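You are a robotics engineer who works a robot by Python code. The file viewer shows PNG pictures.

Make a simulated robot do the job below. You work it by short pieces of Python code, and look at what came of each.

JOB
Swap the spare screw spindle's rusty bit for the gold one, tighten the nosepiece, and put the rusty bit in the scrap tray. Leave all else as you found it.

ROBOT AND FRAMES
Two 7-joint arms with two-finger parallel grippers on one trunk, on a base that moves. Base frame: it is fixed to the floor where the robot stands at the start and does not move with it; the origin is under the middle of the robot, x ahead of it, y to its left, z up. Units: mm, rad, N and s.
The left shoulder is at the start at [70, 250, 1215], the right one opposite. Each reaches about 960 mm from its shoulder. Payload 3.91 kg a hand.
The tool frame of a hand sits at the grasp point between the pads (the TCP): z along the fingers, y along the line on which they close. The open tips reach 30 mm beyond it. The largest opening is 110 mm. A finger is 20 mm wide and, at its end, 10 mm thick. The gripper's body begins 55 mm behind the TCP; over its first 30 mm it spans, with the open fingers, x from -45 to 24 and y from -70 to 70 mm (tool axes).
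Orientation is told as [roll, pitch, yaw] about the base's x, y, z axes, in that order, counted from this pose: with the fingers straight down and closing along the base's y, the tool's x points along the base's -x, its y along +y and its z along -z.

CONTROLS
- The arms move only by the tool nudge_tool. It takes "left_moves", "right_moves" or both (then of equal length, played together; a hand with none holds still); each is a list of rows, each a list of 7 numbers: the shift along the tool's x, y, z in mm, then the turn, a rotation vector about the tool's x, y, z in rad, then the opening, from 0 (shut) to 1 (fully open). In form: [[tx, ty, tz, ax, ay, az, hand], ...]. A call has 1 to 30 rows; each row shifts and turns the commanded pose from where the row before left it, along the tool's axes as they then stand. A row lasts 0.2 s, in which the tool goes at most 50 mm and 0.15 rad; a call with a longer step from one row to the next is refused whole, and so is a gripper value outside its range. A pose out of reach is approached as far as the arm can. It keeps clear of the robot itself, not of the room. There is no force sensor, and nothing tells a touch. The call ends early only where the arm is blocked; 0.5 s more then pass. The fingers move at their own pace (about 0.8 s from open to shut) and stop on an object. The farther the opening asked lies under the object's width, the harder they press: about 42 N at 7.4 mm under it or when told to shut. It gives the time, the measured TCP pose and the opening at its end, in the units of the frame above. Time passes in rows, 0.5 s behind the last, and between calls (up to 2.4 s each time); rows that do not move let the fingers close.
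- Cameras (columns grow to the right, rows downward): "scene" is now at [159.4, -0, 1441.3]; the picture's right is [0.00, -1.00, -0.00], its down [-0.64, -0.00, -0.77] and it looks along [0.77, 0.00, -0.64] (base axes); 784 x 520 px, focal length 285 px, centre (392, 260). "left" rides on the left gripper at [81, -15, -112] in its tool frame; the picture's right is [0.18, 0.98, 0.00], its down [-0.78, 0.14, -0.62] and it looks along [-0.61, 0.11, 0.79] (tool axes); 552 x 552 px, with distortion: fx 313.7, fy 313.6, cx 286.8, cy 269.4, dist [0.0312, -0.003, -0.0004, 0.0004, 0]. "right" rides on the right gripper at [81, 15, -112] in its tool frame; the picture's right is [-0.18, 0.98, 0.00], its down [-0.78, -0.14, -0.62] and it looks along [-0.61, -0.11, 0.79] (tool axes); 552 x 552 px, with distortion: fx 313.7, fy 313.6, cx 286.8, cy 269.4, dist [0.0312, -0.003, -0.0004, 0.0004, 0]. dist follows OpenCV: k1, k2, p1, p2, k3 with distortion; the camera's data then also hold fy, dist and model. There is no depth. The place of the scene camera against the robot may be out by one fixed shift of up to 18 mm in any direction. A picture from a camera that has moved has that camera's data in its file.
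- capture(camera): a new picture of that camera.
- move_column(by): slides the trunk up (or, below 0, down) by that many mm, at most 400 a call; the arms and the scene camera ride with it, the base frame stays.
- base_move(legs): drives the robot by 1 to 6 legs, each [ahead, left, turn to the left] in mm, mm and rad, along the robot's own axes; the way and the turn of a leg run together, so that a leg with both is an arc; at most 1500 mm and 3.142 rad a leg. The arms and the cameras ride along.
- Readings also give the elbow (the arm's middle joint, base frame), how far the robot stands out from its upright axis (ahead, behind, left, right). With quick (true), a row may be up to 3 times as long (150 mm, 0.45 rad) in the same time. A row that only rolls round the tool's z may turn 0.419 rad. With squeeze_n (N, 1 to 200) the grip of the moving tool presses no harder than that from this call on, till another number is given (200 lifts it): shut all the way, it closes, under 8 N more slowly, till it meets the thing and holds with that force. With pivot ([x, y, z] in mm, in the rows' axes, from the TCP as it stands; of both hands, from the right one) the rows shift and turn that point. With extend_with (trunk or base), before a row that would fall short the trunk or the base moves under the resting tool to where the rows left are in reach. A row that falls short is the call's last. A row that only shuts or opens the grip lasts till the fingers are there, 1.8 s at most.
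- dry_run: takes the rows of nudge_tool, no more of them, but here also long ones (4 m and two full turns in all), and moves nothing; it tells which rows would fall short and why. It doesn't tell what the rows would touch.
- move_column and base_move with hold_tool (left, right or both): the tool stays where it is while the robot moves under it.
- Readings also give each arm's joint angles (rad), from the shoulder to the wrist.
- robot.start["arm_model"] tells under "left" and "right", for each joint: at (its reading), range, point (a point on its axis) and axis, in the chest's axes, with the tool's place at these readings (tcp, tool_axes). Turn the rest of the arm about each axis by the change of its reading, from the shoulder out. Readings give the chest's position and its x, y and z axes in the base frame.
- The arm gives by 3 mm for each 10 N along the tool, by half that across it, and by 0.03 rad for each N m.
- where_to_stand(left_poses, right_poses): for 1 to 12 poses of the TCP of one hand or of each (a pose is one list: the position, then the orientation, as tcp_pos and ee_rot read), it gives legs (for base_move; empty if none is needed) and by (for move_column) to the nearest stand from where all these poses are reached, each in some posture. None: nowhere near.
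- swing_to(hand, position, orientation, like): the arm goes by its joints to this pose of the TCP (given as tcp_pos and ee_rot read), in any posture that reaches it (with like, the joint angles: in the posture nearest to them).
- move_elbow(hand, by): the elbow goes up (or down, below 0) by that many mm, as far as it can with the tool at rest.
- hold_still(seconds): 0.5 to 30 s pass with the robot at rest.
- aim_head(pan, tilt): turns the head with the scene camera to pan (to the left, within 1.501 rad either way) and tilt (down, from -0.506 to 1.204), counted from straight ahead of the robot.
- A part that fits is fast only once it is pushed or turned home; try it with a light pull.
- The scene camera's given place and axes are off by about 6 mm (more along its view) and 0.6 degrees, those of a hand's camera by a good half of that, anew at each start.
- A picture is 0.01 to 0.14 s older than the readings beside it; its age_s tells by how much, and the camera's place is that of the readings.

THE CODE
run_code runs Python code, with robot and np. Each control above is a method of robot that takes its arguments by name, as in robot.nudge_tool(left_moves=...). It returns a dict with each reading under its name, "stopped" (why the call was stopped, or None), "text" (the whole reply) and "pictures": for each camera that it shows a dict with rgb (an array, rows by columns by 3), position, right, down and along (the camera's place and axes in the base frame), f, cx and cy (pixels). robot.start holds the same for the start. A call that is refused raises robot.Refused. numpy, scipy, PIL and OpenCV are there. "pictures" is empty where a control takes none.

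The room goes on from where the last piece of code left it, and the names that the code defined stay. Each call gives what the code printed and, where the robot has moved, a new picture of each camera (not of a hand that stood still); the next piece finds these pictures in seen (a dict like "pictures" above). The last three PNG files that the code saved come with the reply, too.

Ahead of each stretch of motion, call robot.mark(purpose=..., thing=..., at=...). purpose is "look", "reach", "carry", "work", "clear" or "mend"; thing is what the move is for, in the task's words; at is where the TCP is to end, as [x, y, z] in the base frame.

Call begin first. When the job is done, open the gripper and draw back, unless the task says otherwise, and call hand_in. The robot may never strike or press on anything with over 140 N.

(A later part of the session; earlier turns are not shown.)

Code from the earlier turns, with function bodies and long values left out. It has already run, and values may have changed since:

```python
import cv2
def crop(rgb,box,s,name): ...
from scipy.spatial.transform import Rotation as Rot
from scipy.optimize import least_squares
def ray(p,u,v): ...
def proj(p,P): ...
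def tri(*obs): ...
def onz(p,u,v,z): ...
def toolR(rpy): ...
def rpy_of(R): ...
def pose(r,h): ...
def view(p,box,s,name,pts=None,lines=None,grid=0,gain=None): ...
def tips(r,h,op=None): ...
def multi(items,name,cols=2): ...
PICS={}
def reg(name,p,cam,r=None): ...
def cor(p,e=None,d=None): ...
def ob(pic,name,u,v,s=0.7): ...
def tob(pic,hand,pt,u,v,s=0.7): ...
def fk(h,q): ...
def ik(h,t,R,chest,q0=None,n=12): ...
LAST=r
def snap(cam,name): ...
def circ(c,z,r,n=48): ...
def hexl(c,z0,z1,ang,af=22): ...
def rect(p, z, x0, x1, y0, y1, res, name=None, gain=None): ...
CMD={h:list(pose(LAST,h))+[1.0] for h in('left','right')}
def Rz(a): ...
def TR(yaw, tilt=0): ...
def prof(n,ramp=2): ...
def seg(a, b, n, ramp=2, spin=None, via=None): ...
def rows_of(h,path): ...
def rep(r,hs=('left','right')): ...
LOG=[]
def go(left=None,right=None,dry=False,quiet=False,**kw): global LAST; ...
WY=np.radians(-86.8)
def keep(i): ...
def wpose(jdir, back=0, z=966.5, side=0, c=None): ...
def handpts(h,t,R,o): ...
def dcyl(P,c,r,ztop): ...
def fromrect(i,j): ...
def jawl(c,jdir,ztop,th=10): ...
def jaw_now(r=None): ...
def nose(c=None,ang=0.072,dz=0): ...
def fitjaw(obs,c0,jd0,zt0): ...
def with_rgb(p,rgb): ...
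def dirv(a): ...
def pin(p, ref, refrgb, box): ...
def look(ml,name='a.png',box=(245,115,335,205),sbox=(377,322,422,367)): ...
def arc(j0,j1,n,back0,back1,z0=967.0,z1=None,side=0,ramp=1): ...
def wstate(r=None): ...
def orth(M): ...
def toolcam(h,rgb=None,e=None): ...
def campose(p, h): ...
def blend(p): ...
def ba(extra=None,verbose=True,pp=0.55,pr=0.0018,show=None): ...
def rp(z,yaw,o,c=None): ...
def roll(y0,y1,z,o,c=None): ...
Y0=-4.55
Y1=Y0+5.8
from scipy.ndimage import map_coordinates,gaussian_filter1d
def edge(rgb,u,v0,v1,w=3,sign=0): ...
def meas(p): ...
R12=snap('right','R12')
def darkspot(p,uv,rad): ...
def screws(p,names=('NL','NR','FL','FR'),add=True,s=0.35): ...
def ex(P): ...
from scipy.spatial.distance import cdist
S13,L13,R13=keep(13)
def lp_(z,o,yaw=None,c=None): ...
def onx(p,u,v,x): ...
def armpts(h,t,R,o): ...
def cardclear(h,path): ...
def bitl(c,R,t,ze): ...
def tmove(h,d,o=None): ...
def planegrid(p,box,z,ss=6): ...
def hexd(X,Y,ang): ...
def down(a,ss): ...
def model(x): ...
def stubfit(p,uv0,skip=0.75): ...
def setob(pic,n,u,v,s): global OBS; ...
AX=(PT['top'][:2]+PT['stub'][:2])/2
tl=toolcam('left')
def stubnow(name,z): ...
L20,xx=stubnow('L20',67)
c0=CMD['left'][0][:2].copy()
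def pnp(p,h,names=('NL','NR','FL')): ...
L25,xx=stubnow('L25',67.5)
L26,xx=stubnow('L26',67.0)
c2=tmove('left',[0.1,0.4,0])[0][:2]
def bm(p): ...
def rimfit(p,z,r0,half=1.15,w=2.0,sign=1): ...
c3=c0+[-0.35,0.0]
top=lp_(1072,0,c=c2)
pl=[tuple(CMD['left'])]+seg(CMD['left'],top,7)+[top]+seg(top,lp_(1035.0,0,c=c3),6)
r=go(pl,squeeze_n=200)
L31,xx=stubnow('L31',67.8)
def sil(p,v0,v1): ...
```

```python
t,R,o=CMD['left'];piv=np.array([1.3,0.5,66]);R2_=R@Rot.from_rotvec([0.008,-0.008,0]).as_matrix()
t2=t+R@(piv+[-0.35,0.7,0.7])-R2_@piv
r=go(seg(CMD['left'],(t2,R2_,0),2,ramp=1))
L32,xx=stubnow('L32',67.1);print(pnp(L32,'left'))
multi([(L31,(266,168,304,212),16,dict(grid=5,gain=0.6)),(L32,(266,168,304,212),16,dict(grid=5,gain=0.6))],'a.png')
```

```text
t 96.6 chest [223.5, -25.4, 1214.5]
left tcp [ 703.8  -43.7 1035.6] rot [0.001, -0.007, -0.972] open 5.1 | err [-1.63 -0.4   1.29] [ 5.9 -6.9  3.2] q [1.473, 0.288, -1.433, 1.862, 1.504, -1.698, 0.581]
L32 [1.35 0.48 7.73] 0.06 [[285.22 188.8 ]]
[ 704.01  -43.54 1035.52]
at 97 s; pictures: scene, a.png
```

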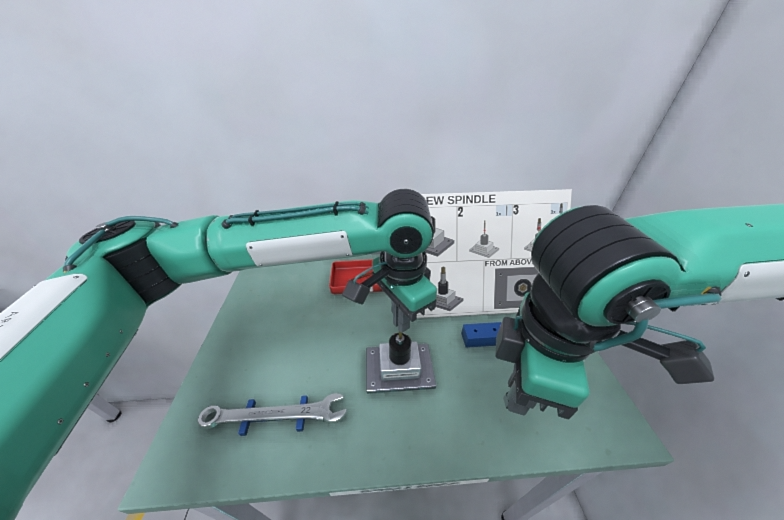

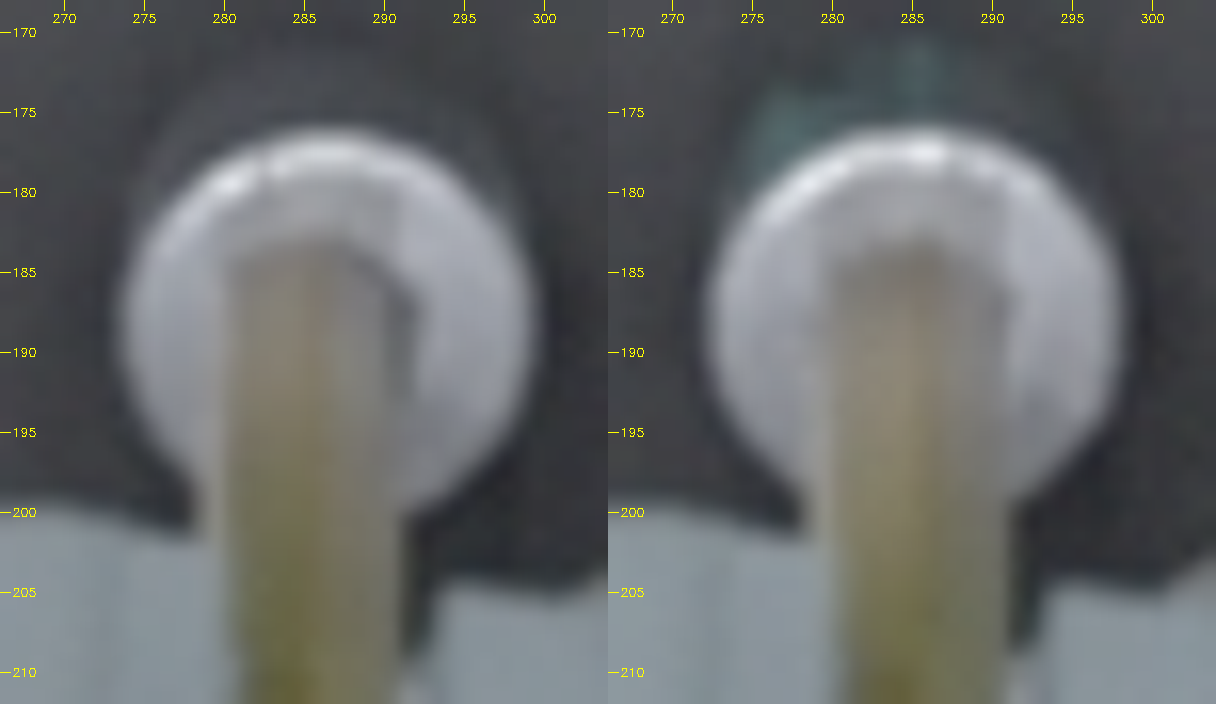

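```python
c4=CMD['left'][0][:2].copy();R4_=CMD['left'][1]
def lq(z,o=0,d=(0,0)): return (np.array([c4[0],c4[1],z])+R4_@np.array([d[0],d[1],0]),R4_,o)
def st(name):
    p=snap('left',name);q=pnp(p,'left');z=q[2]-968.6
    print(name,'cmd',CMD['left'][0][2].round(1),'z',q[2].round(2),'stub',rimfit(p,z,7.8,half=0.9 if z<50 else 1.8,w=1.8,sign=-1)[0],'edge',round(edge(p['rgb'],284,184 if z<52 else 170,203 if z<52 else 186,w=2,sign=1),2),'tip',round(edge(p['rgb'],283,264,290,w=0,sign=1),2),'tilt',LAST['chest axes'][2][:2],LAST['left_opening']);return q
robot.mark(purpose='work',thing='gold bit',at=[704.0,-43.5,1009])
go([lq(z) for z in(1032.8,1030.5,1028)],quiet=True);q=st('L33')
if q[2]<1031:
    go([lq(z) for z in(1024,1019,1014,1010.5)],quiet=True);st('L34')
    go([lq(z) for z in(1007,1003,999,996)]);st('L35')
```

```text
L33 cmd 1028.0 z 1029.83 stub [1.77 0.1 ] edge 179.21 tip 279.85 tilt [0.0035, -0.0006] 5.1
L34 cmd 1010.5 z 1011.99 stub [1.34 0.52] edge 193.16 tip 279.82 tilt [0.0037, -0.0005] 5.1
t 99.6 chest [220.4, -24.4, 1215.0]
left tcp [ 704.3  -43.1 1010.1] rot [0.003, -0.014, -0.97] open 5.1 | err [-1.13  0.2  14.1 ] [  1.2 -12.5   5.3] q [1.445, 0.293, -1.473, 1.857, 1.461, -1.651, 0.572]
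L35 cmd 996.0 z 1009.37 stub [1.23 0.61] edge 195.32 tip 279.84 tilt [0.0016, -0.0001] 5.1
at 100 s; pictures: scene, left
```

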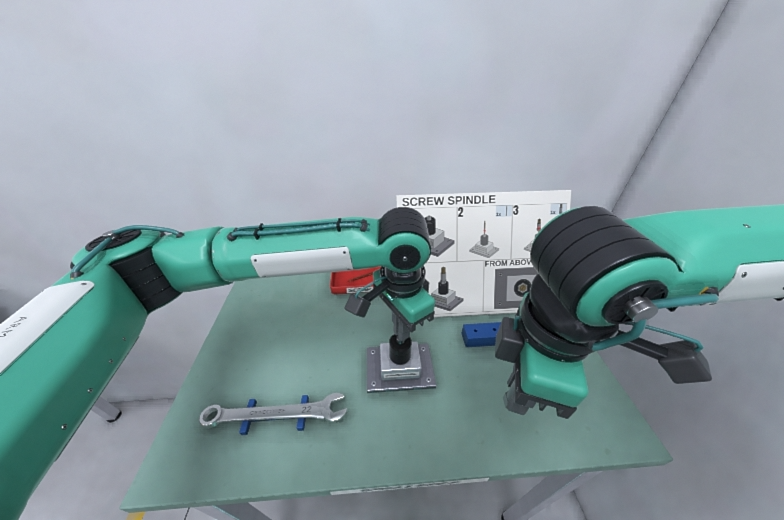

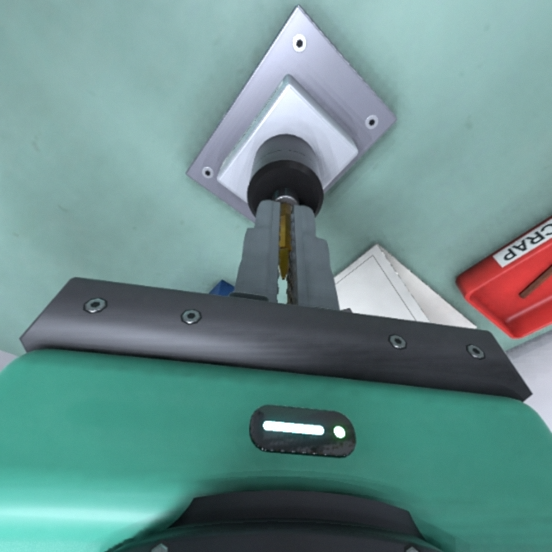

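```python
def scene_gray(n=4): return np.mean([cv2.cvtColor(robot.capture(camera='scene')['pictures']['scene']['rgb'],cv2.COLOR_RGB2GRAY).astype(np.float32) for _ in range(n)],0).astype(np.float32)
def sshift(a,b,box=(185,385,350,445)):
    x0,y0,x1,y1=box;W=np.array([[1,0,x0],[0,1,y0]],np.float32)
    cc,W=cv2.findTransformECC(a[y0:y1,x0:x1].copy(),b,W,cv2.MOTION_TRANSLATION,(3,200,1e-7),None,3);return W[:,2]-(x0,y0)
Gp=scene_gray()
go([lq(z) for z in(1000,1004,1007)],quiet=True);st('L36');G0=scene_gray();print('pressed vs now',sshift(G0,Gp)*1000,LAST['chest axes'])
def edge_now(name): return edge(PICS[name]['rgb'],284,184,203,w=2,sign=1)
e0=edge_now('L36')
for k,z in enumerate((1008.0,1008.8,1009.5,1010.1,1010.7)):
    go([lq(z)],quiet=True);st(f'L37_{k}');print('   scene shift',sshift(G0,scene_gray())*1000,LAST['chest axes'])
    if e0-edge_now(f'L37_{k}')>0.5: print('moved');break
    if LAST['chest axes'][2][0]>=0.00395: print('holds');break
```

```text
L36 cmd 1007.0 z 1009.32 stub [1.37 0.52] edge 195.19 tip 279.85 tilt [0.0037, -0.0007] 5.1
pressed vs now [ 694.49 -538.73] [[1.0, 0.0077, -0.0037], [-0.0077, 1.0, 0.0007], [0.0037, -0.0007, 1.0]]
L37_0 cmd 1008.0 z 1009.38 stub [1.27 0.67] edge 195.27 tip 279.78 tilt [0.0038, -0.0007] 5.1
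   scene shift [-144.2   121.77] [[1.0, 0.0077, -0.0038], [-0.0077, 1.0, 0.0007], [0.0038, -0.0007, 1.0]]
L37_1 cmd 1008.8 z 1009.43 stub [1.21 0.6 ] edge 195.3 tip 279.8 tilt [0.0039, -0.0008] 5.1
   scene shift [-236.92  280.73] [[1.0, 0.0077, -0.0039], [-0.0077, 1.0, 0.0008], [0.0039, -0.0008, 1.0]]
L37_2 cmd 1009.5 z 1009.55 stub [1.05 0.59] edge 195.46 tip 279.8 tilt [0.0038, -0.0008] 5.1
   scene shift [-143.37  160.92] [[1.0, 0.0078, -0.0038], [-0.0078, 1.0, 0.0008], [0.0038, -0.0008, 1.0]]
L37_3 cmd 1010.1 z 1010.99 stub [1.24 0.51] edge 194.17 tip 279.87 tilt [0.004, -0.0007] 5.1
   scene shift [-82.08 169.22] [[1.0, 0.0079, -0.004], [-0.0079, 1.0, 0.0007], [0.004, -0.0007, 1.0]]
moved
at 102 s; pictures: scene
```

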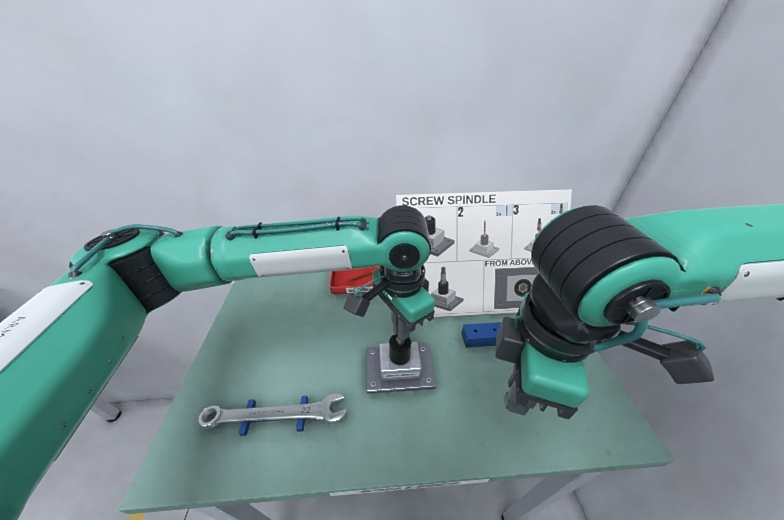

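```python
robot.mark(purpose='mend',thing='gold bit',at=[704.0,-43.5,1009])
top=lq(1080)
pl=seg(CMD['left'],top,7)+[top]+seg(top,lq(1035.2,d=(0.1,0.2)),7)
r=go(pl)
L38,xx=stubnow('L38',68);print(pnp(L38,'left'),round(edge(L38['rgb'],283,274,290,w=0,sign=1),2),sil(L38,200,201),r['chest axes'])
multi([(L32,(266,168,304,212),16,dict(grid=5,gain=0.6)),(L38,(266,168,304,212),16,dict(grid=5,gain=0.6))],'a.png')
```

```text
t 105.1 chest [223.5, -25.2, 1215.1]
left tcp [ 705.3  -44.2 1036.6] rot [-0.002, -0.009, -0.972] open 5.1 | err [-0.24 -1.1   1.4 ] [ 2.5 -5.5  3.2] q [1.471, 0.29, -1.426, 1.862, 1.506, -1.698, 0.579]
L38 [1.91 0.81 7.68] 0.07 [[285.92 187.42]]
[ 703.87  -43.94 1037.61] 279.87 [278.29 291.2 ] [[1.0, 0.0078, -0.0038], [-0.0078, 1.0, 0.0008], [0.0038, -0.0008, 1.0]]
at 105 s; pictures: scene, left, a.png
```

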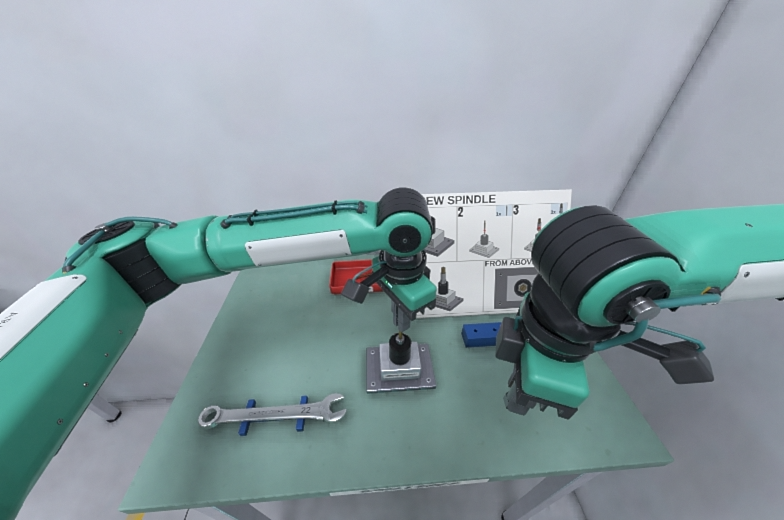

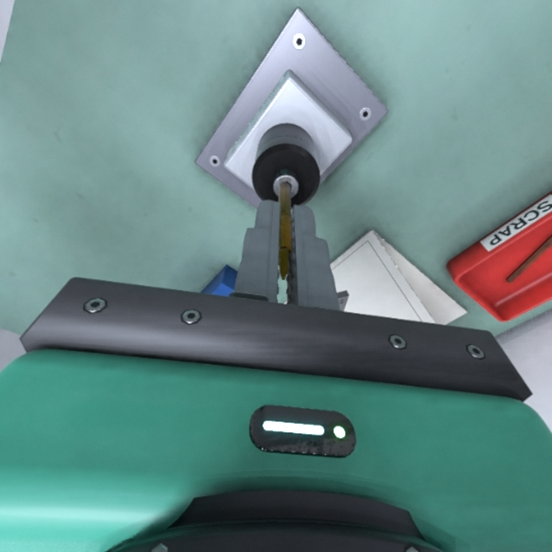

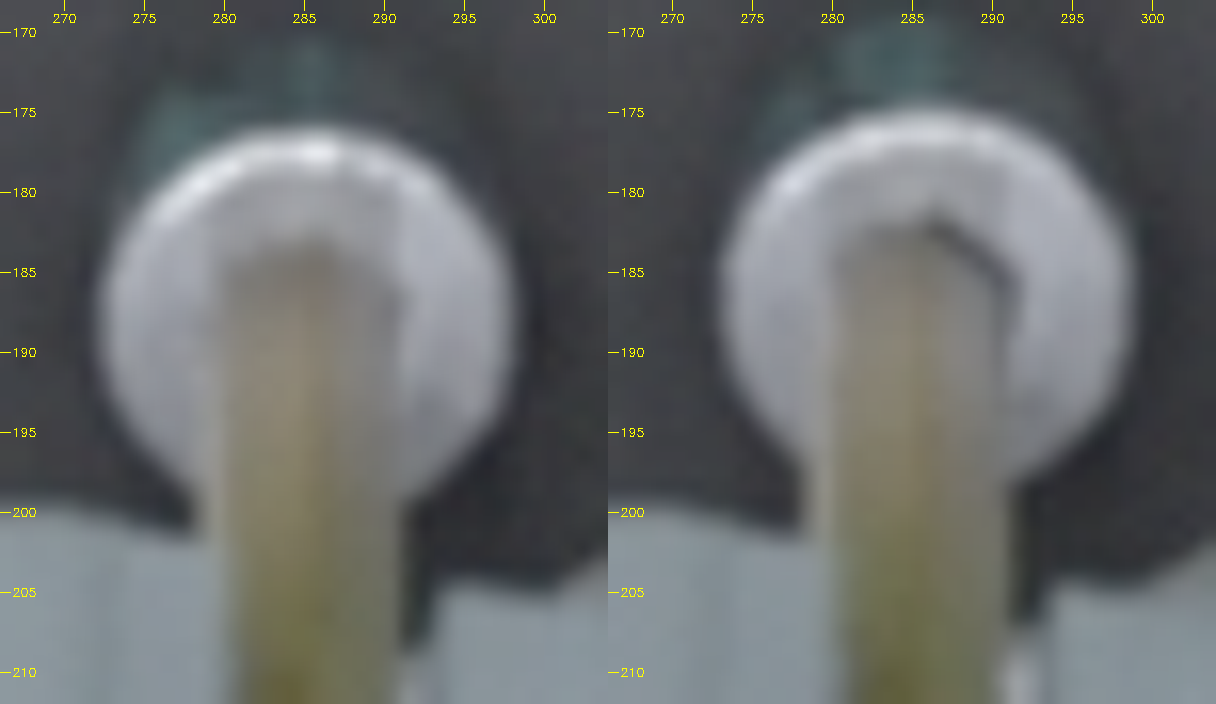

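```python
robot.mark(purpose='work',thing='gold bit',at=[704.0,-43.5,1009])
dd=(0.15,0.45)
go([lq(z,d=dd) for z in(1034,1032.5,1030.5,1028)],quiet=True);q=st('L39')
if q[2]<1031.3:
    go([lq(z,d=dd) for z in(1024,1019,1014,1010,1006,1002,998,996,996)]);st('L40')
```

```text
L39 cmd 1028.0 z 1029.65 stub [1.32 0.23] edge 180.13 tip 279.84 tilt [0.0038, -0.0008] 5.1
t 108.1 chest [220.2, -23.4, 1215.5]
left tcp [ 704.6  -45.  1009. ] rot [0.0, -0.012, -0.971] open 5.1 | err [-1.12 -2.08 13.  ] [ 1.2 -8.9  4.2] q [1.44, 0.291, -1.47, 1.854, 1.459, -1.658, 0.571]
L40 cmd 996.0 z 1009.24 stub [1.42 0.42] edge 195.2 tip 279.84 tilt [0.0015, -0.0002] 5.1
at 108 s; pictures: scene, left
```

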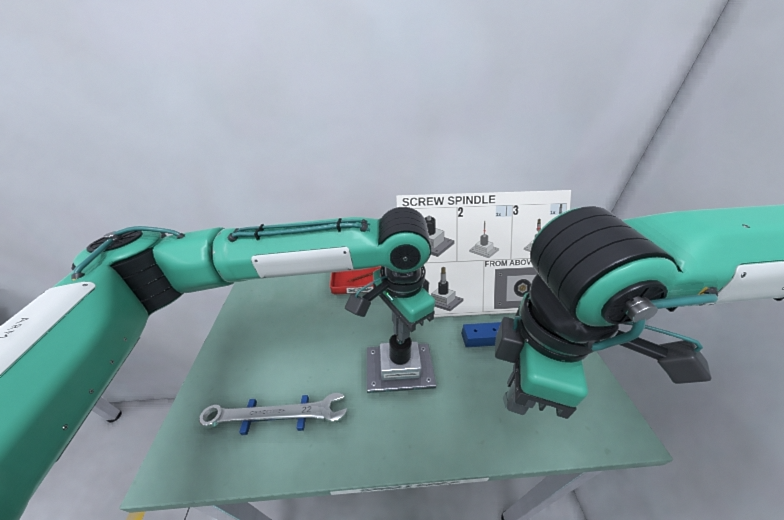

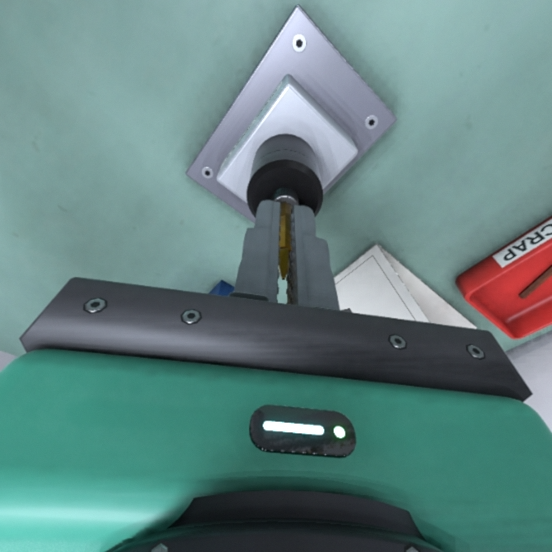

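```python
robot.mark(purpose='clear',thing='gold bit',at=[float(AX[0]),float(AX[1]),1053])
o1=lq(1006.3,0.25,dd)
r=go([lq(z,d=dd) for z in(1000,1004,1006.3)]+[o1]+seg(o1,lp_(1053,0.25,c=AX+[0.3,-0.8]),4,ramp=1))
L41=snap('left','L41');S41=snap('scene','S41');q=pnp(L41,'left');print(q,pnp(L13,'left'))
for p in(L13,L41):
    qq=pnp(p,'left');print(p['name'],rimfit(p,qq[2]-968.6,7.8,half=1.8,w=2.5,sign=-1))
multi([(L13,(262,160,310,235),13,dict(grid=5,gain=0.6)),(L41,(262,160,310,235),13,dict(grid=5,gain=0.6))],'a.png')
```

```text
t 110.3 chest [222.1, -24.7, 1215.2]
left tcp [ 702.2  -45.5 1053.8] rot [0.004, 0.0, -0.972] open 27.4 | err [-1.84 -2.15  0.8 ] [ 2.2 -3.3  3.2] q [1.499, 0.281, -1.41, 1.861, 1.538, -1.724, 0.59]
[ 701.78  -44.89 1054.56] [ 703.16  -43.48 1053.38]
L13 (array([0.29, 1.14]), np.float64(0.06))
L41 (array([0.65, 2.6 ]), np.float64(0.08))
at 110 s; pictures: scene, left, a.png
```

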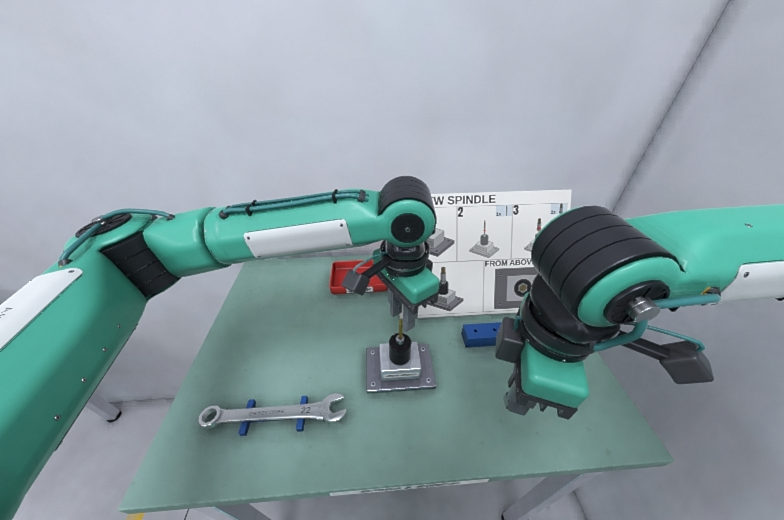

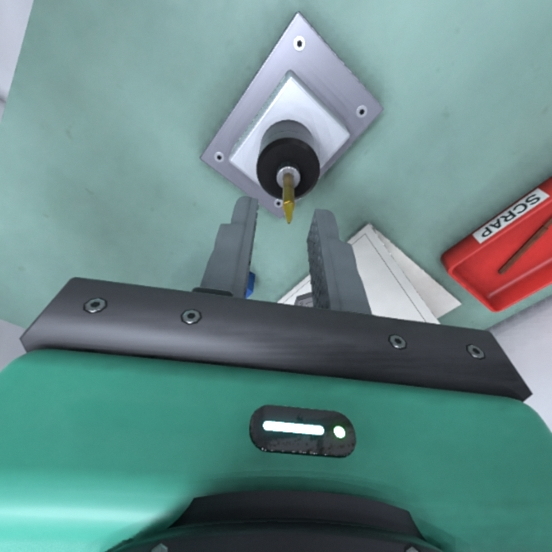

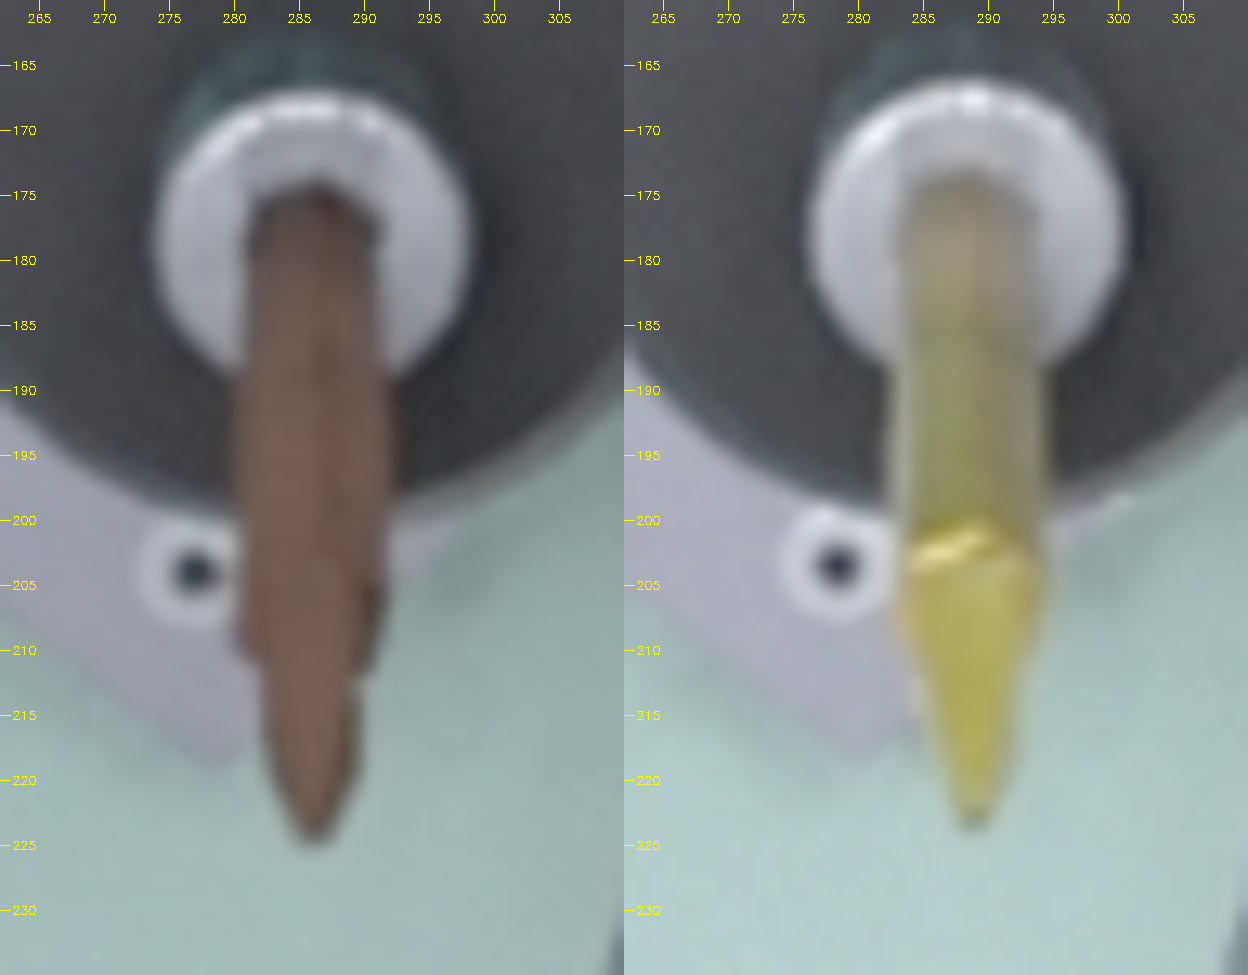

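```python
for n in('R7','R9a','R10a','R11a'):
    p=PICS[n];q=pnp(p,'right',('NR','FR','NL'));R=toolR(p['r']['right_ee_rot']);print(n,q,R.T@(np.r_[AX,q[2]]-q))
for n in('R8','R9','R10','R11','R12'):
    p=PICS[n];q=pnp(p,'right',('NR','FR','NL'));R=toolR(p['r']['right_ee_rot']);print(n,q,R.T@(np.r_[AX,q[2]]-q))
CMD['left'][0]=np.array([702.2,-44.8,1053.8])
lw=(np.array([604.3,209.5,985.]),TR(WY),0.45)
pl=seg(CMD['left'],lw,13,via=[[702.2,-44.8,1100],[660,120,1090],[604.3,209.5,1040]])
b=rp(1086,Y1,0)
pr=[tuple(CMD['right'])]*4+seg(CMD['right'],b,10,via=[[660,-80,1108],[AX[0],AX[1],1108]])
pll=pl+[pl[-1]]*(len(pr)-len(pl))
print('hands',[int(cdist(armpts('left',*a),armpts('right',*b_)).min()) for a,b_ in zip(pll,pr)],'bit',[round(dcyl(handpts('left',*a),AX,3.7,1029)) for a in pl])
go(pl,pr,dry=True)
```

```text
R7 [ 703.61  -41.52 1005.49] [ 1.04 -0.02 -0.  ]
R9a [ 703.77  -41.51 1005.97] [ 1.02  0.19 -0.  ]
R10a [ 703.85  -41.99 1009.13] [ 0.53  0.19 -0.  ]
R11a [ 703.67  -42.06 1010.  ] [ 0.5  0.  -0. ]
R8 [ 703.91  -41.62 1006.95] [ 0.92 -0.18 -0.  ]
R9 [ 703.88  -41.75 1007.63] [ 0.8  -0.12 -0.  ]
R10 [ 703.8   -42.07 1010.7 ] [ 0.47 -0.09  0.  ]
R11 [ 702.43  -41.6  1015.58] [ 0.48 -1.55 -0.  ]
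R12 [ 703.44  -42.98 1108.73] [-0.5  -0.15 -0.  ]
hands [50, 54, 72, 97, 102, 109, 103, 111, 125, 128, 133, 134, 133, 133] bit [8, 14, 24, 48, 80, 117, 149, 171, 189, 204, 210, 210, 209]
left_moves 14 max step 38.0 0.049
right_moves 14 max step 44.2 0.0
every row is in reach
at 110 s; pictures: scene
```

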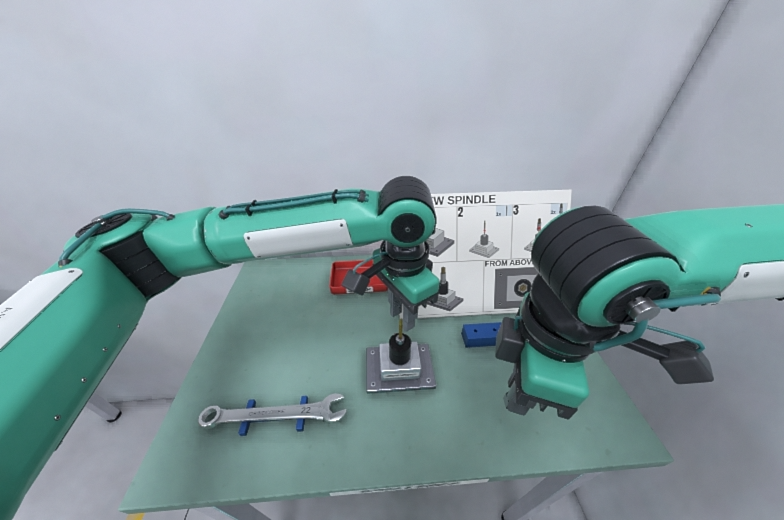

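```python
robot.mark(purpose='carry',thing='nosepiece',at=[float(AX[0]),float(AX[1]),1010])
r=go(pl,pr)
R42=snap('right','R42');q=pnp(R42,'right',('NR','FR','NL'));R=toolR(r['right_ee_rot']);print(q,R.T@(np.r_[AX,q[2]]-q))
multi([(R12,(245,100,325,320),5,dict(gain=0.6,grid=10)),(R42,(245,100,325,320),5,dict(gain=0.6,grid=10))],'a.png')
```

```text
t 114.5 chest [221.8, -23.6, 1215.9]
left tcp [603.6 209.2 986. ] rot [0.0, 0.001, -1.513] open 49.5 | err [-0.7 -0.3  1. ] [1.  0.1 1.9] q [1.29, 1.038, -1.396, 2.398, 1.421, -1.63, -0.178]
right tcp [ 705.   -43.  1087.8] rot [-0.001, 0.0, 1.251] open 20.1 | err [ 1.26 -0.45  1.8 ] [-0.3 -0.9  1. ] q [1.719, 0.412, -1.571, 1.923, -1.426, 1.58, -2.871]
[ 704.66  -42.49 1087.05] [ 0.35  0.85 -0.  ]
at 114 s; pictures: scene, right, left, a.png
```

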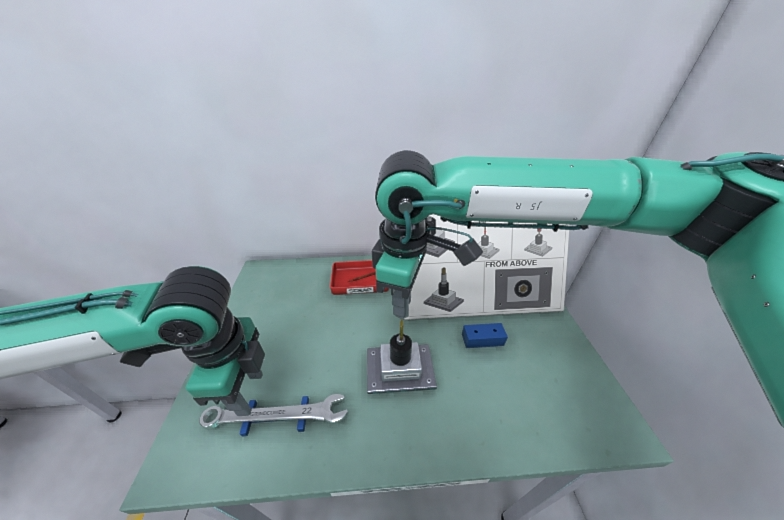

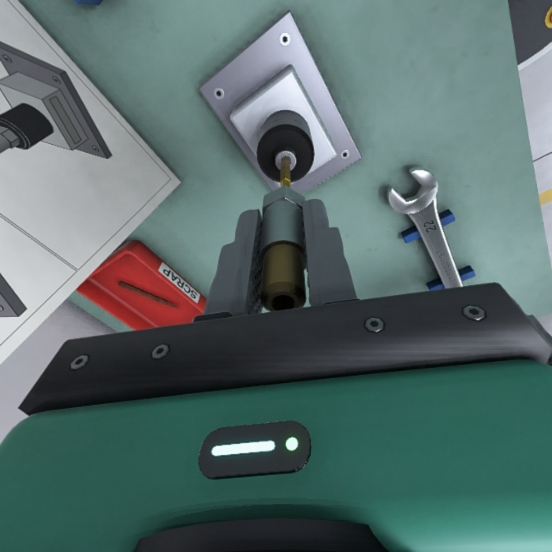

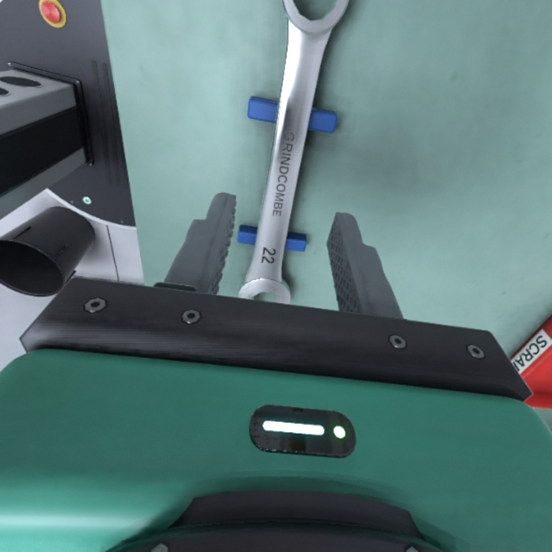

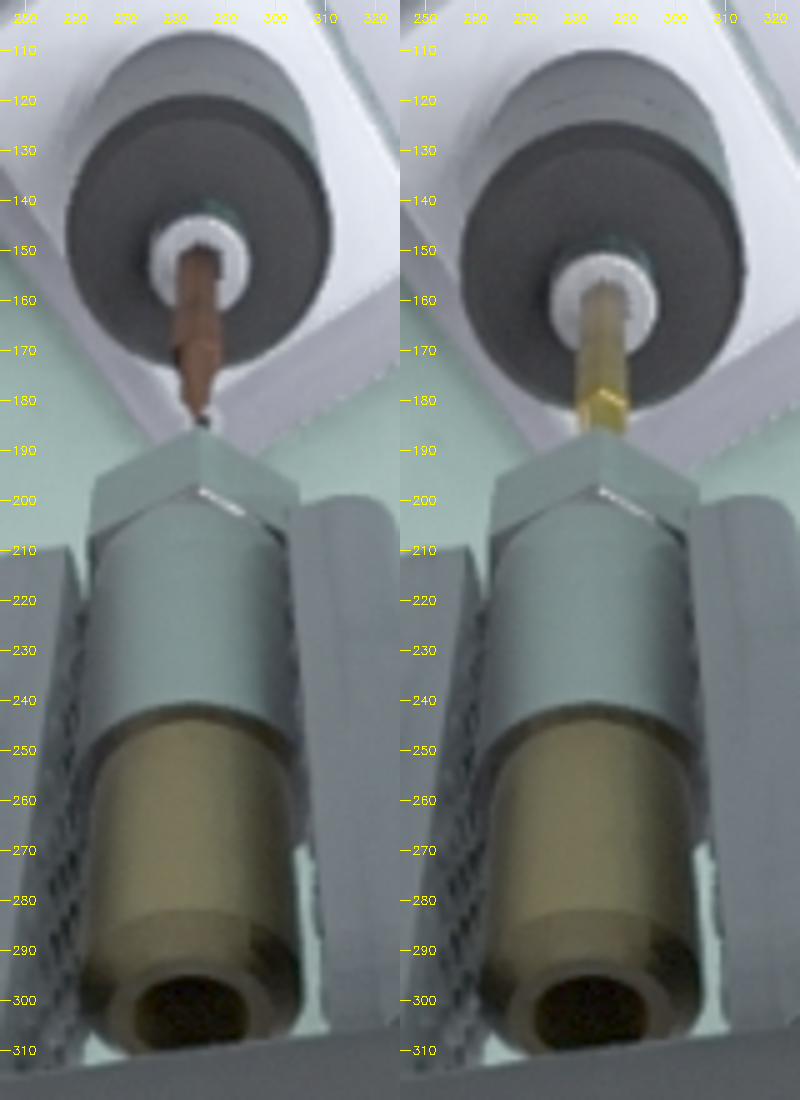

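```python
L42=reg('L42',seen['left'],'left',LAST)
CMD['right'][0]=q.copy()
cN=AX-(TR(Y1)@np.array([0.5,0,0]))[:2]
r=go(right=[rp(1083,Y1,0,cN)]+seg(rp(1083,Y1,0,cN),rp(1020,Y1,0,cN),8,ramp=1))
R43=snap('right','R43');q=pnp(R43,'right',('NR','FR','NL'));R=toolR(r['right_ee_rot']);print(q,R.T@(np.r_[AX,q[2]]-q),meas(R43),r['chest axes'][2])
multi([(PICS['R11a'],(235,130,335,320),5,dict(gain=0.55,grid=10)),(R43,(235,130,335,320),5,dict(gain=0.55,grid=10))],'a.png')
```

```text
t 116.7 chest [222.2, -23.4, 1217.5]
right tcp [ 702.8  -42.8 1017.8] rot [-0.001, 0.0, 1.251] open 20.1 | err [-1.1  -0.73 -2.2 ] [-0.3 -0.9  1. ] q [1.637, 0.412, -1.665, 1.943, -1.543, 1.485, -2.855]
[ 702.22  -43.22 1018.25] [-1.12 -1.23  0.  ] (np.float64(136.1), np.float64(160.33), np.float64(240.52)) [0.0037, 0.0009, 1.0]
at 117 s; pictures: scene, right, a.png
```

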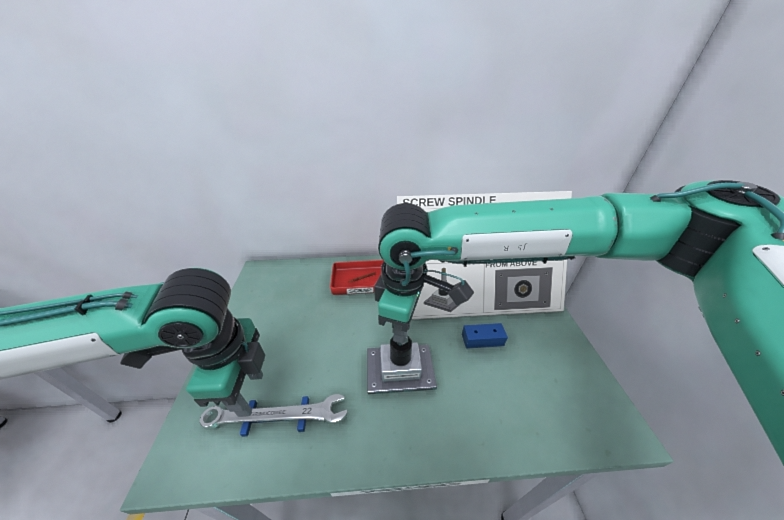

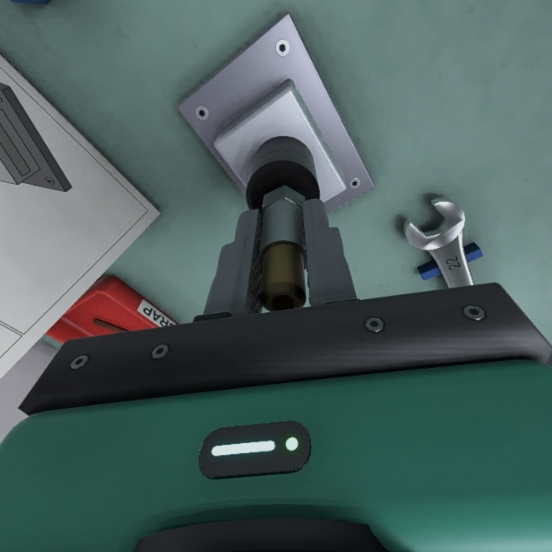

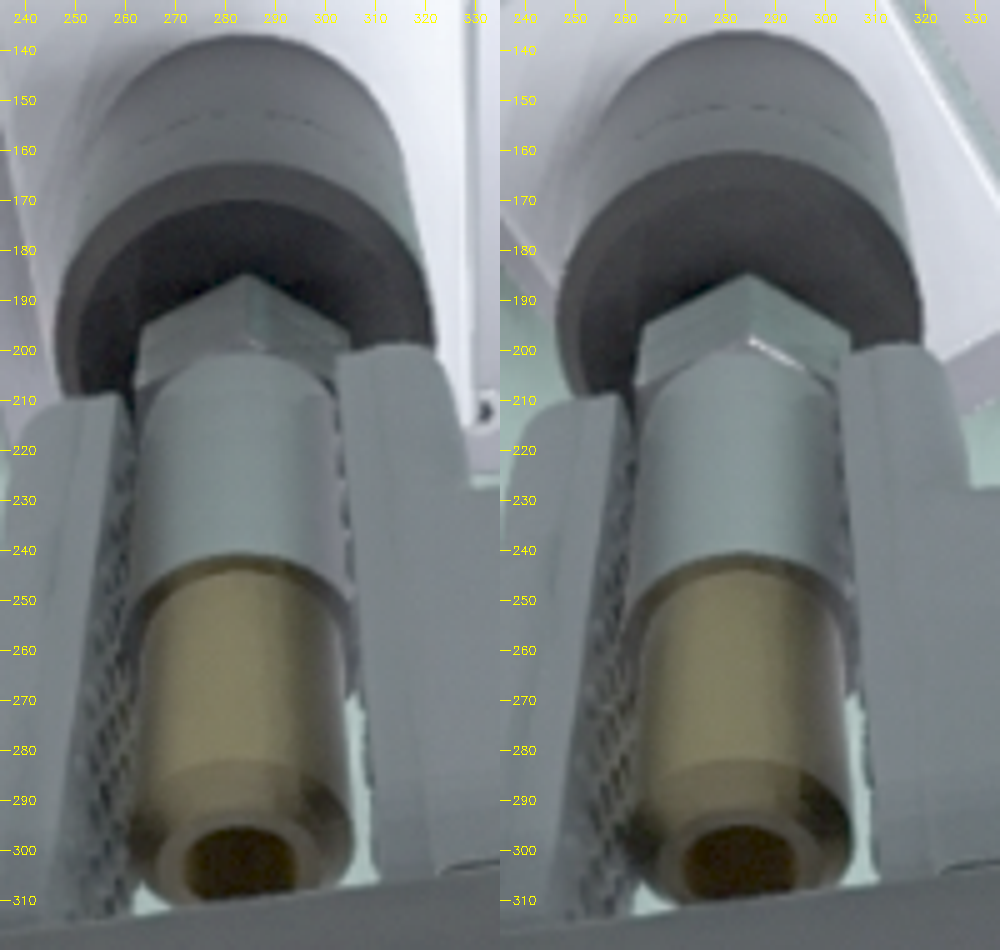

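```python
CMD['right'][0]=q+np.r_[0.15*(cN-q[:2]),0]
r=go(right=[rp(z,Y1,0,cN) for z in(1017.5,1016,1013.5,1011,1008.5)])
def rs(name):
    p=snap('right',name);q=pnp(p,'right',('NR','FR','NL'));R=toolR(LAST['right_ee_rot']);print(name,'cmd z',CMD['right'][0][2],'at',q,'axis in tool',(R.T@(np.r_[AX,q[2]]-q))[:2],[float(v) for v in meas(p)],LAST['chest axes'][2][:2],'yaw',LAST['right_ee_rot'][2]);return p
R44=rs('R44')
multi([(PICS['R11a'],(235,130,335,320),5,dict(gain=0.55,grid=10)),(R44,(235,130,335,320),5,dict(gain=0.55,grid=10))],'a.png')
```

```text
t 117.8 chest [221.8, -23.7, 1217.5]
right tcp [ 704.4  -41.9 1010.3] rot [0.0, 0.002, 1.25] open 20.1 | err [0.5  0.17 1.8 ] [-1.9  0.6 -0. ] q [1.625, 0.407, -1.672, 1.934, -1.555, 1.478, -2.857]
R44 cmd z 1008.5 at [ 703.64  -41.93 1010.52] axis in tool [ 0.55 -0.29] [136.88, 162.32, 240.41] [0.0034, 0.0007] yaw 1.25
at 118 s; pictures: scene, right, a.png
```

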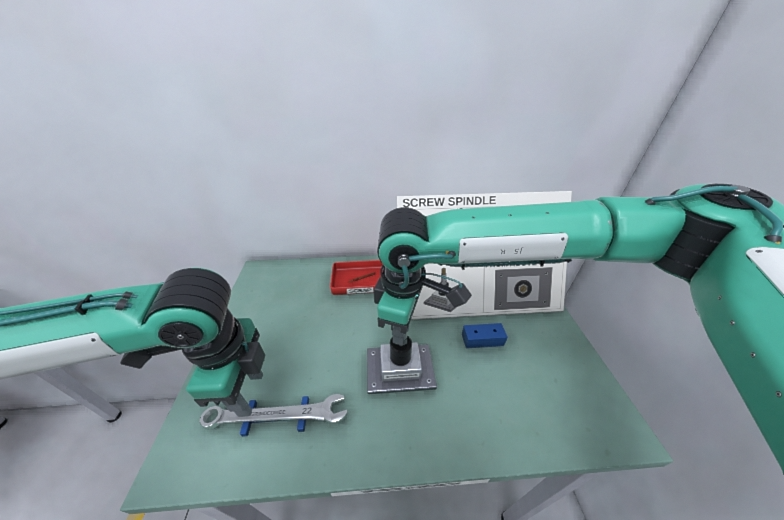

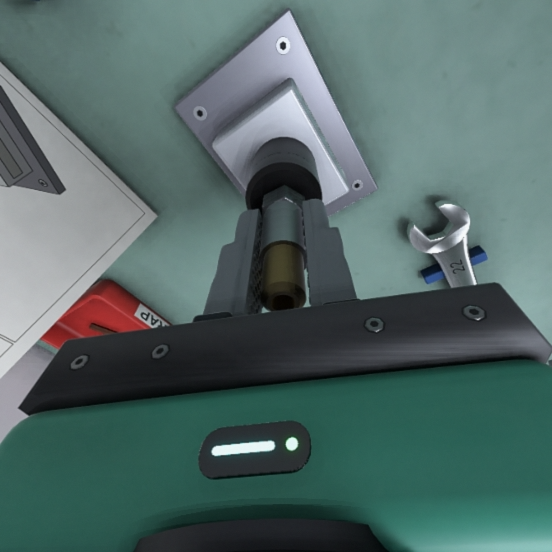

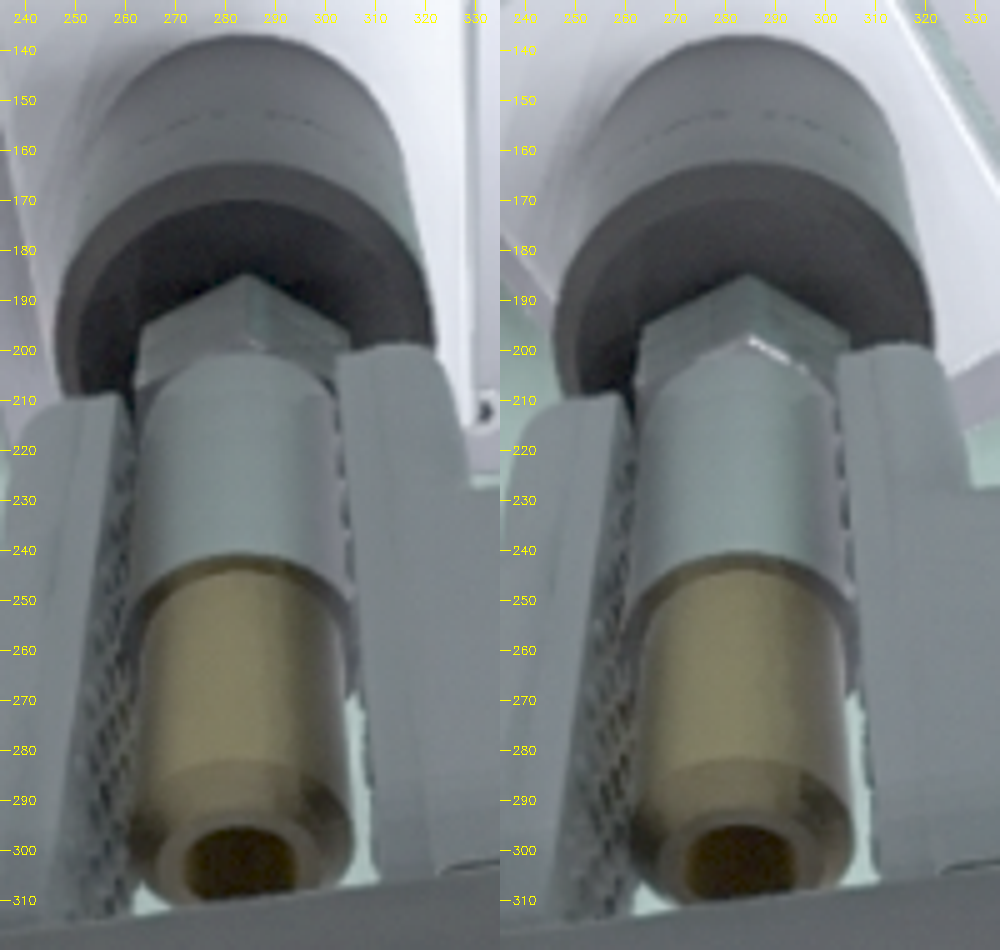

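```python
robot.mark(purpose='work',thing='nosepiece',at=[float(AX[0]),float(AX[1]),1006])
r=go(right=[rp(1007,Y1,0,cN)]+roll(Y1,Y0,1007,0,cN))
R45=rs('R45')
multi([(R44,(235,130,335,320),5,dict(gain=0.55,grid=10)),(R45,(235,130,335,320),5,dict(gain=0.55,grid=10))],'a.png')
```

```text
t 121.4 chest [221.5, -23.6, 1219.4]
right tcp [ 703.1  -42.2 1009.5] rot [0.002, 0.0, 1.738] open 20.1 | err [-0.8  -0.13  2.5 ] [-0.3  2.   4.8] q [1.644, 0.403, -1.703, 1.934, -1.546, 1.45, 2.936]
R45 cmd z 1007.0 at [ 703.94  -42.01 1008.68] axis in tool [0.49 0.28] [137.24, 163.1, 240.48] [0.0032, 0.0005] yaw 1.738
at 121 s; pictures: scene, right, a.png
```

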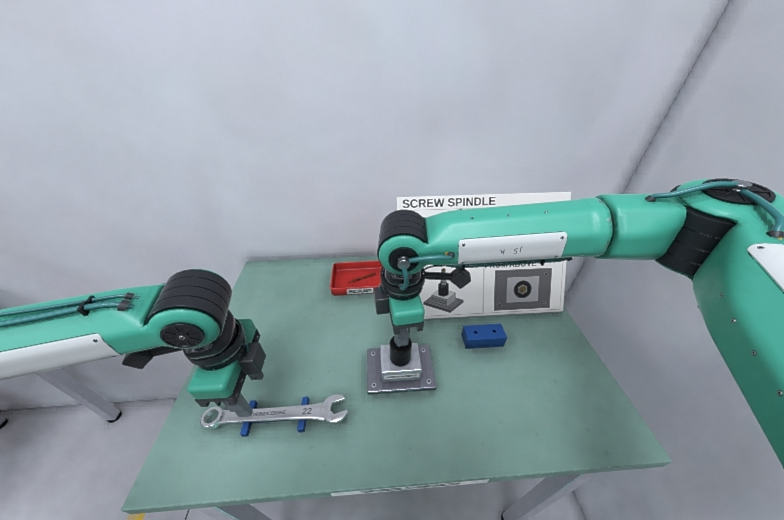

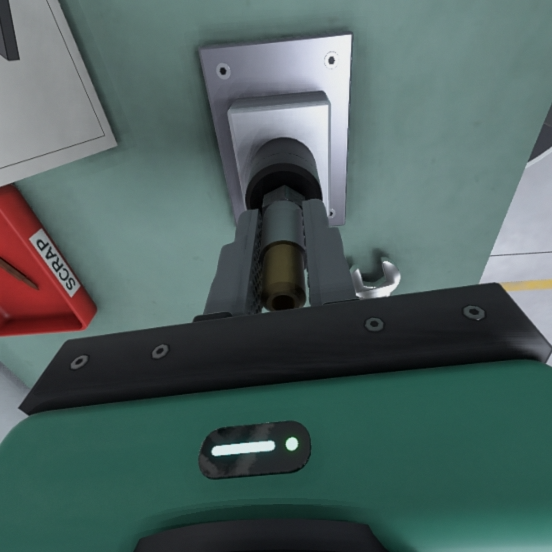

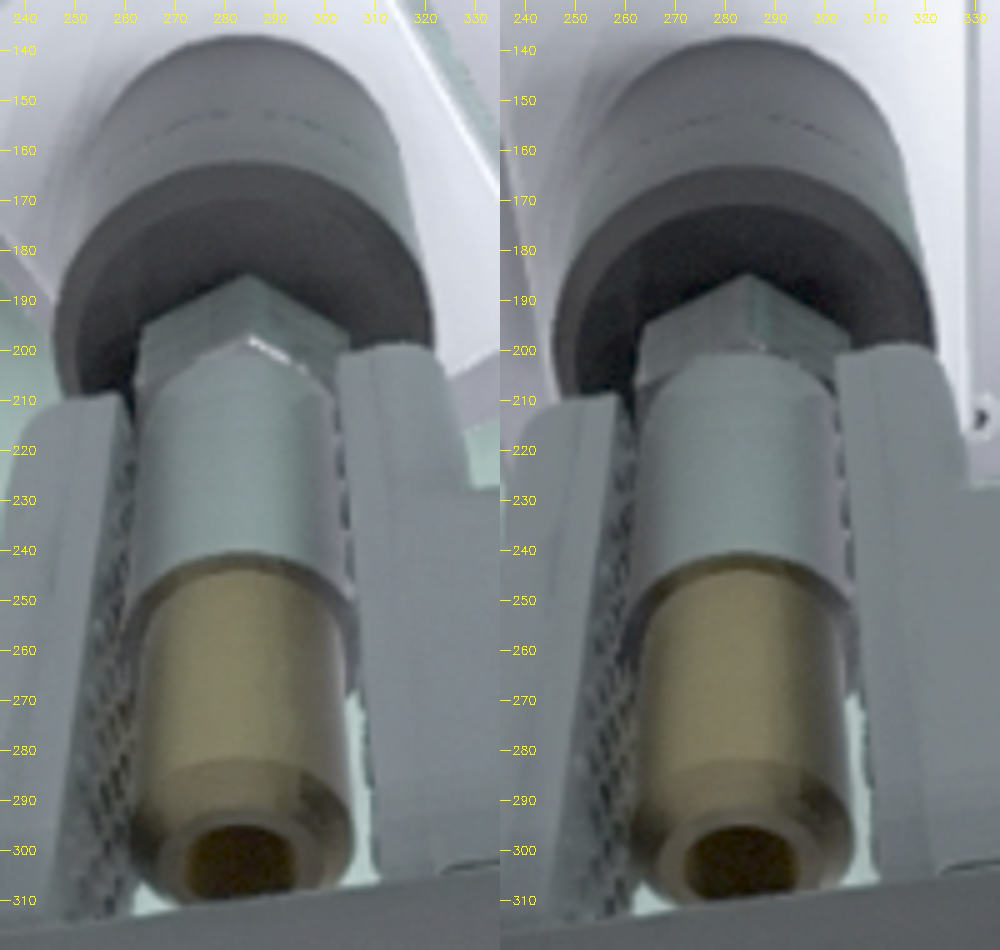

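```python
go(right=[rp(1008.5,Y0,0.27,cN)]+roll(Y0,Y1,1008.5,0.27,cN)+[rp(1008.5,Y1,0,cN)],quiet=True)
Ra=rs('R46a')
go(right=[rp(1007,Y1,0,cN)]+roll(Y1,Y0,1007,0,cN),quiet=True)
R46=rs('R46')
multi([(Ra,(235,130,335,320),5,dict(gain=0.55,grid=10)),(R46,(235,130,335,320),5,dict(gain=0.55,grid=10))],'a.png')
```

```text
R46a cmd z 1008.5 at [ 703.94  -41.28 1008.98] axis in tool [ 1.26 -0.21] [136.31, 161.83, 238.9] [0.0031, 0.0011] yaw 1.253
R46 cmd z 1007.0 at [ 703.73  -41.41 1007.18] axis in tool [1.12 0.18] [136.57, 162.51, 239.03] [0.0028, 0.0009] yaw 1.735
at 129 s; pictures: scene, a.png
```

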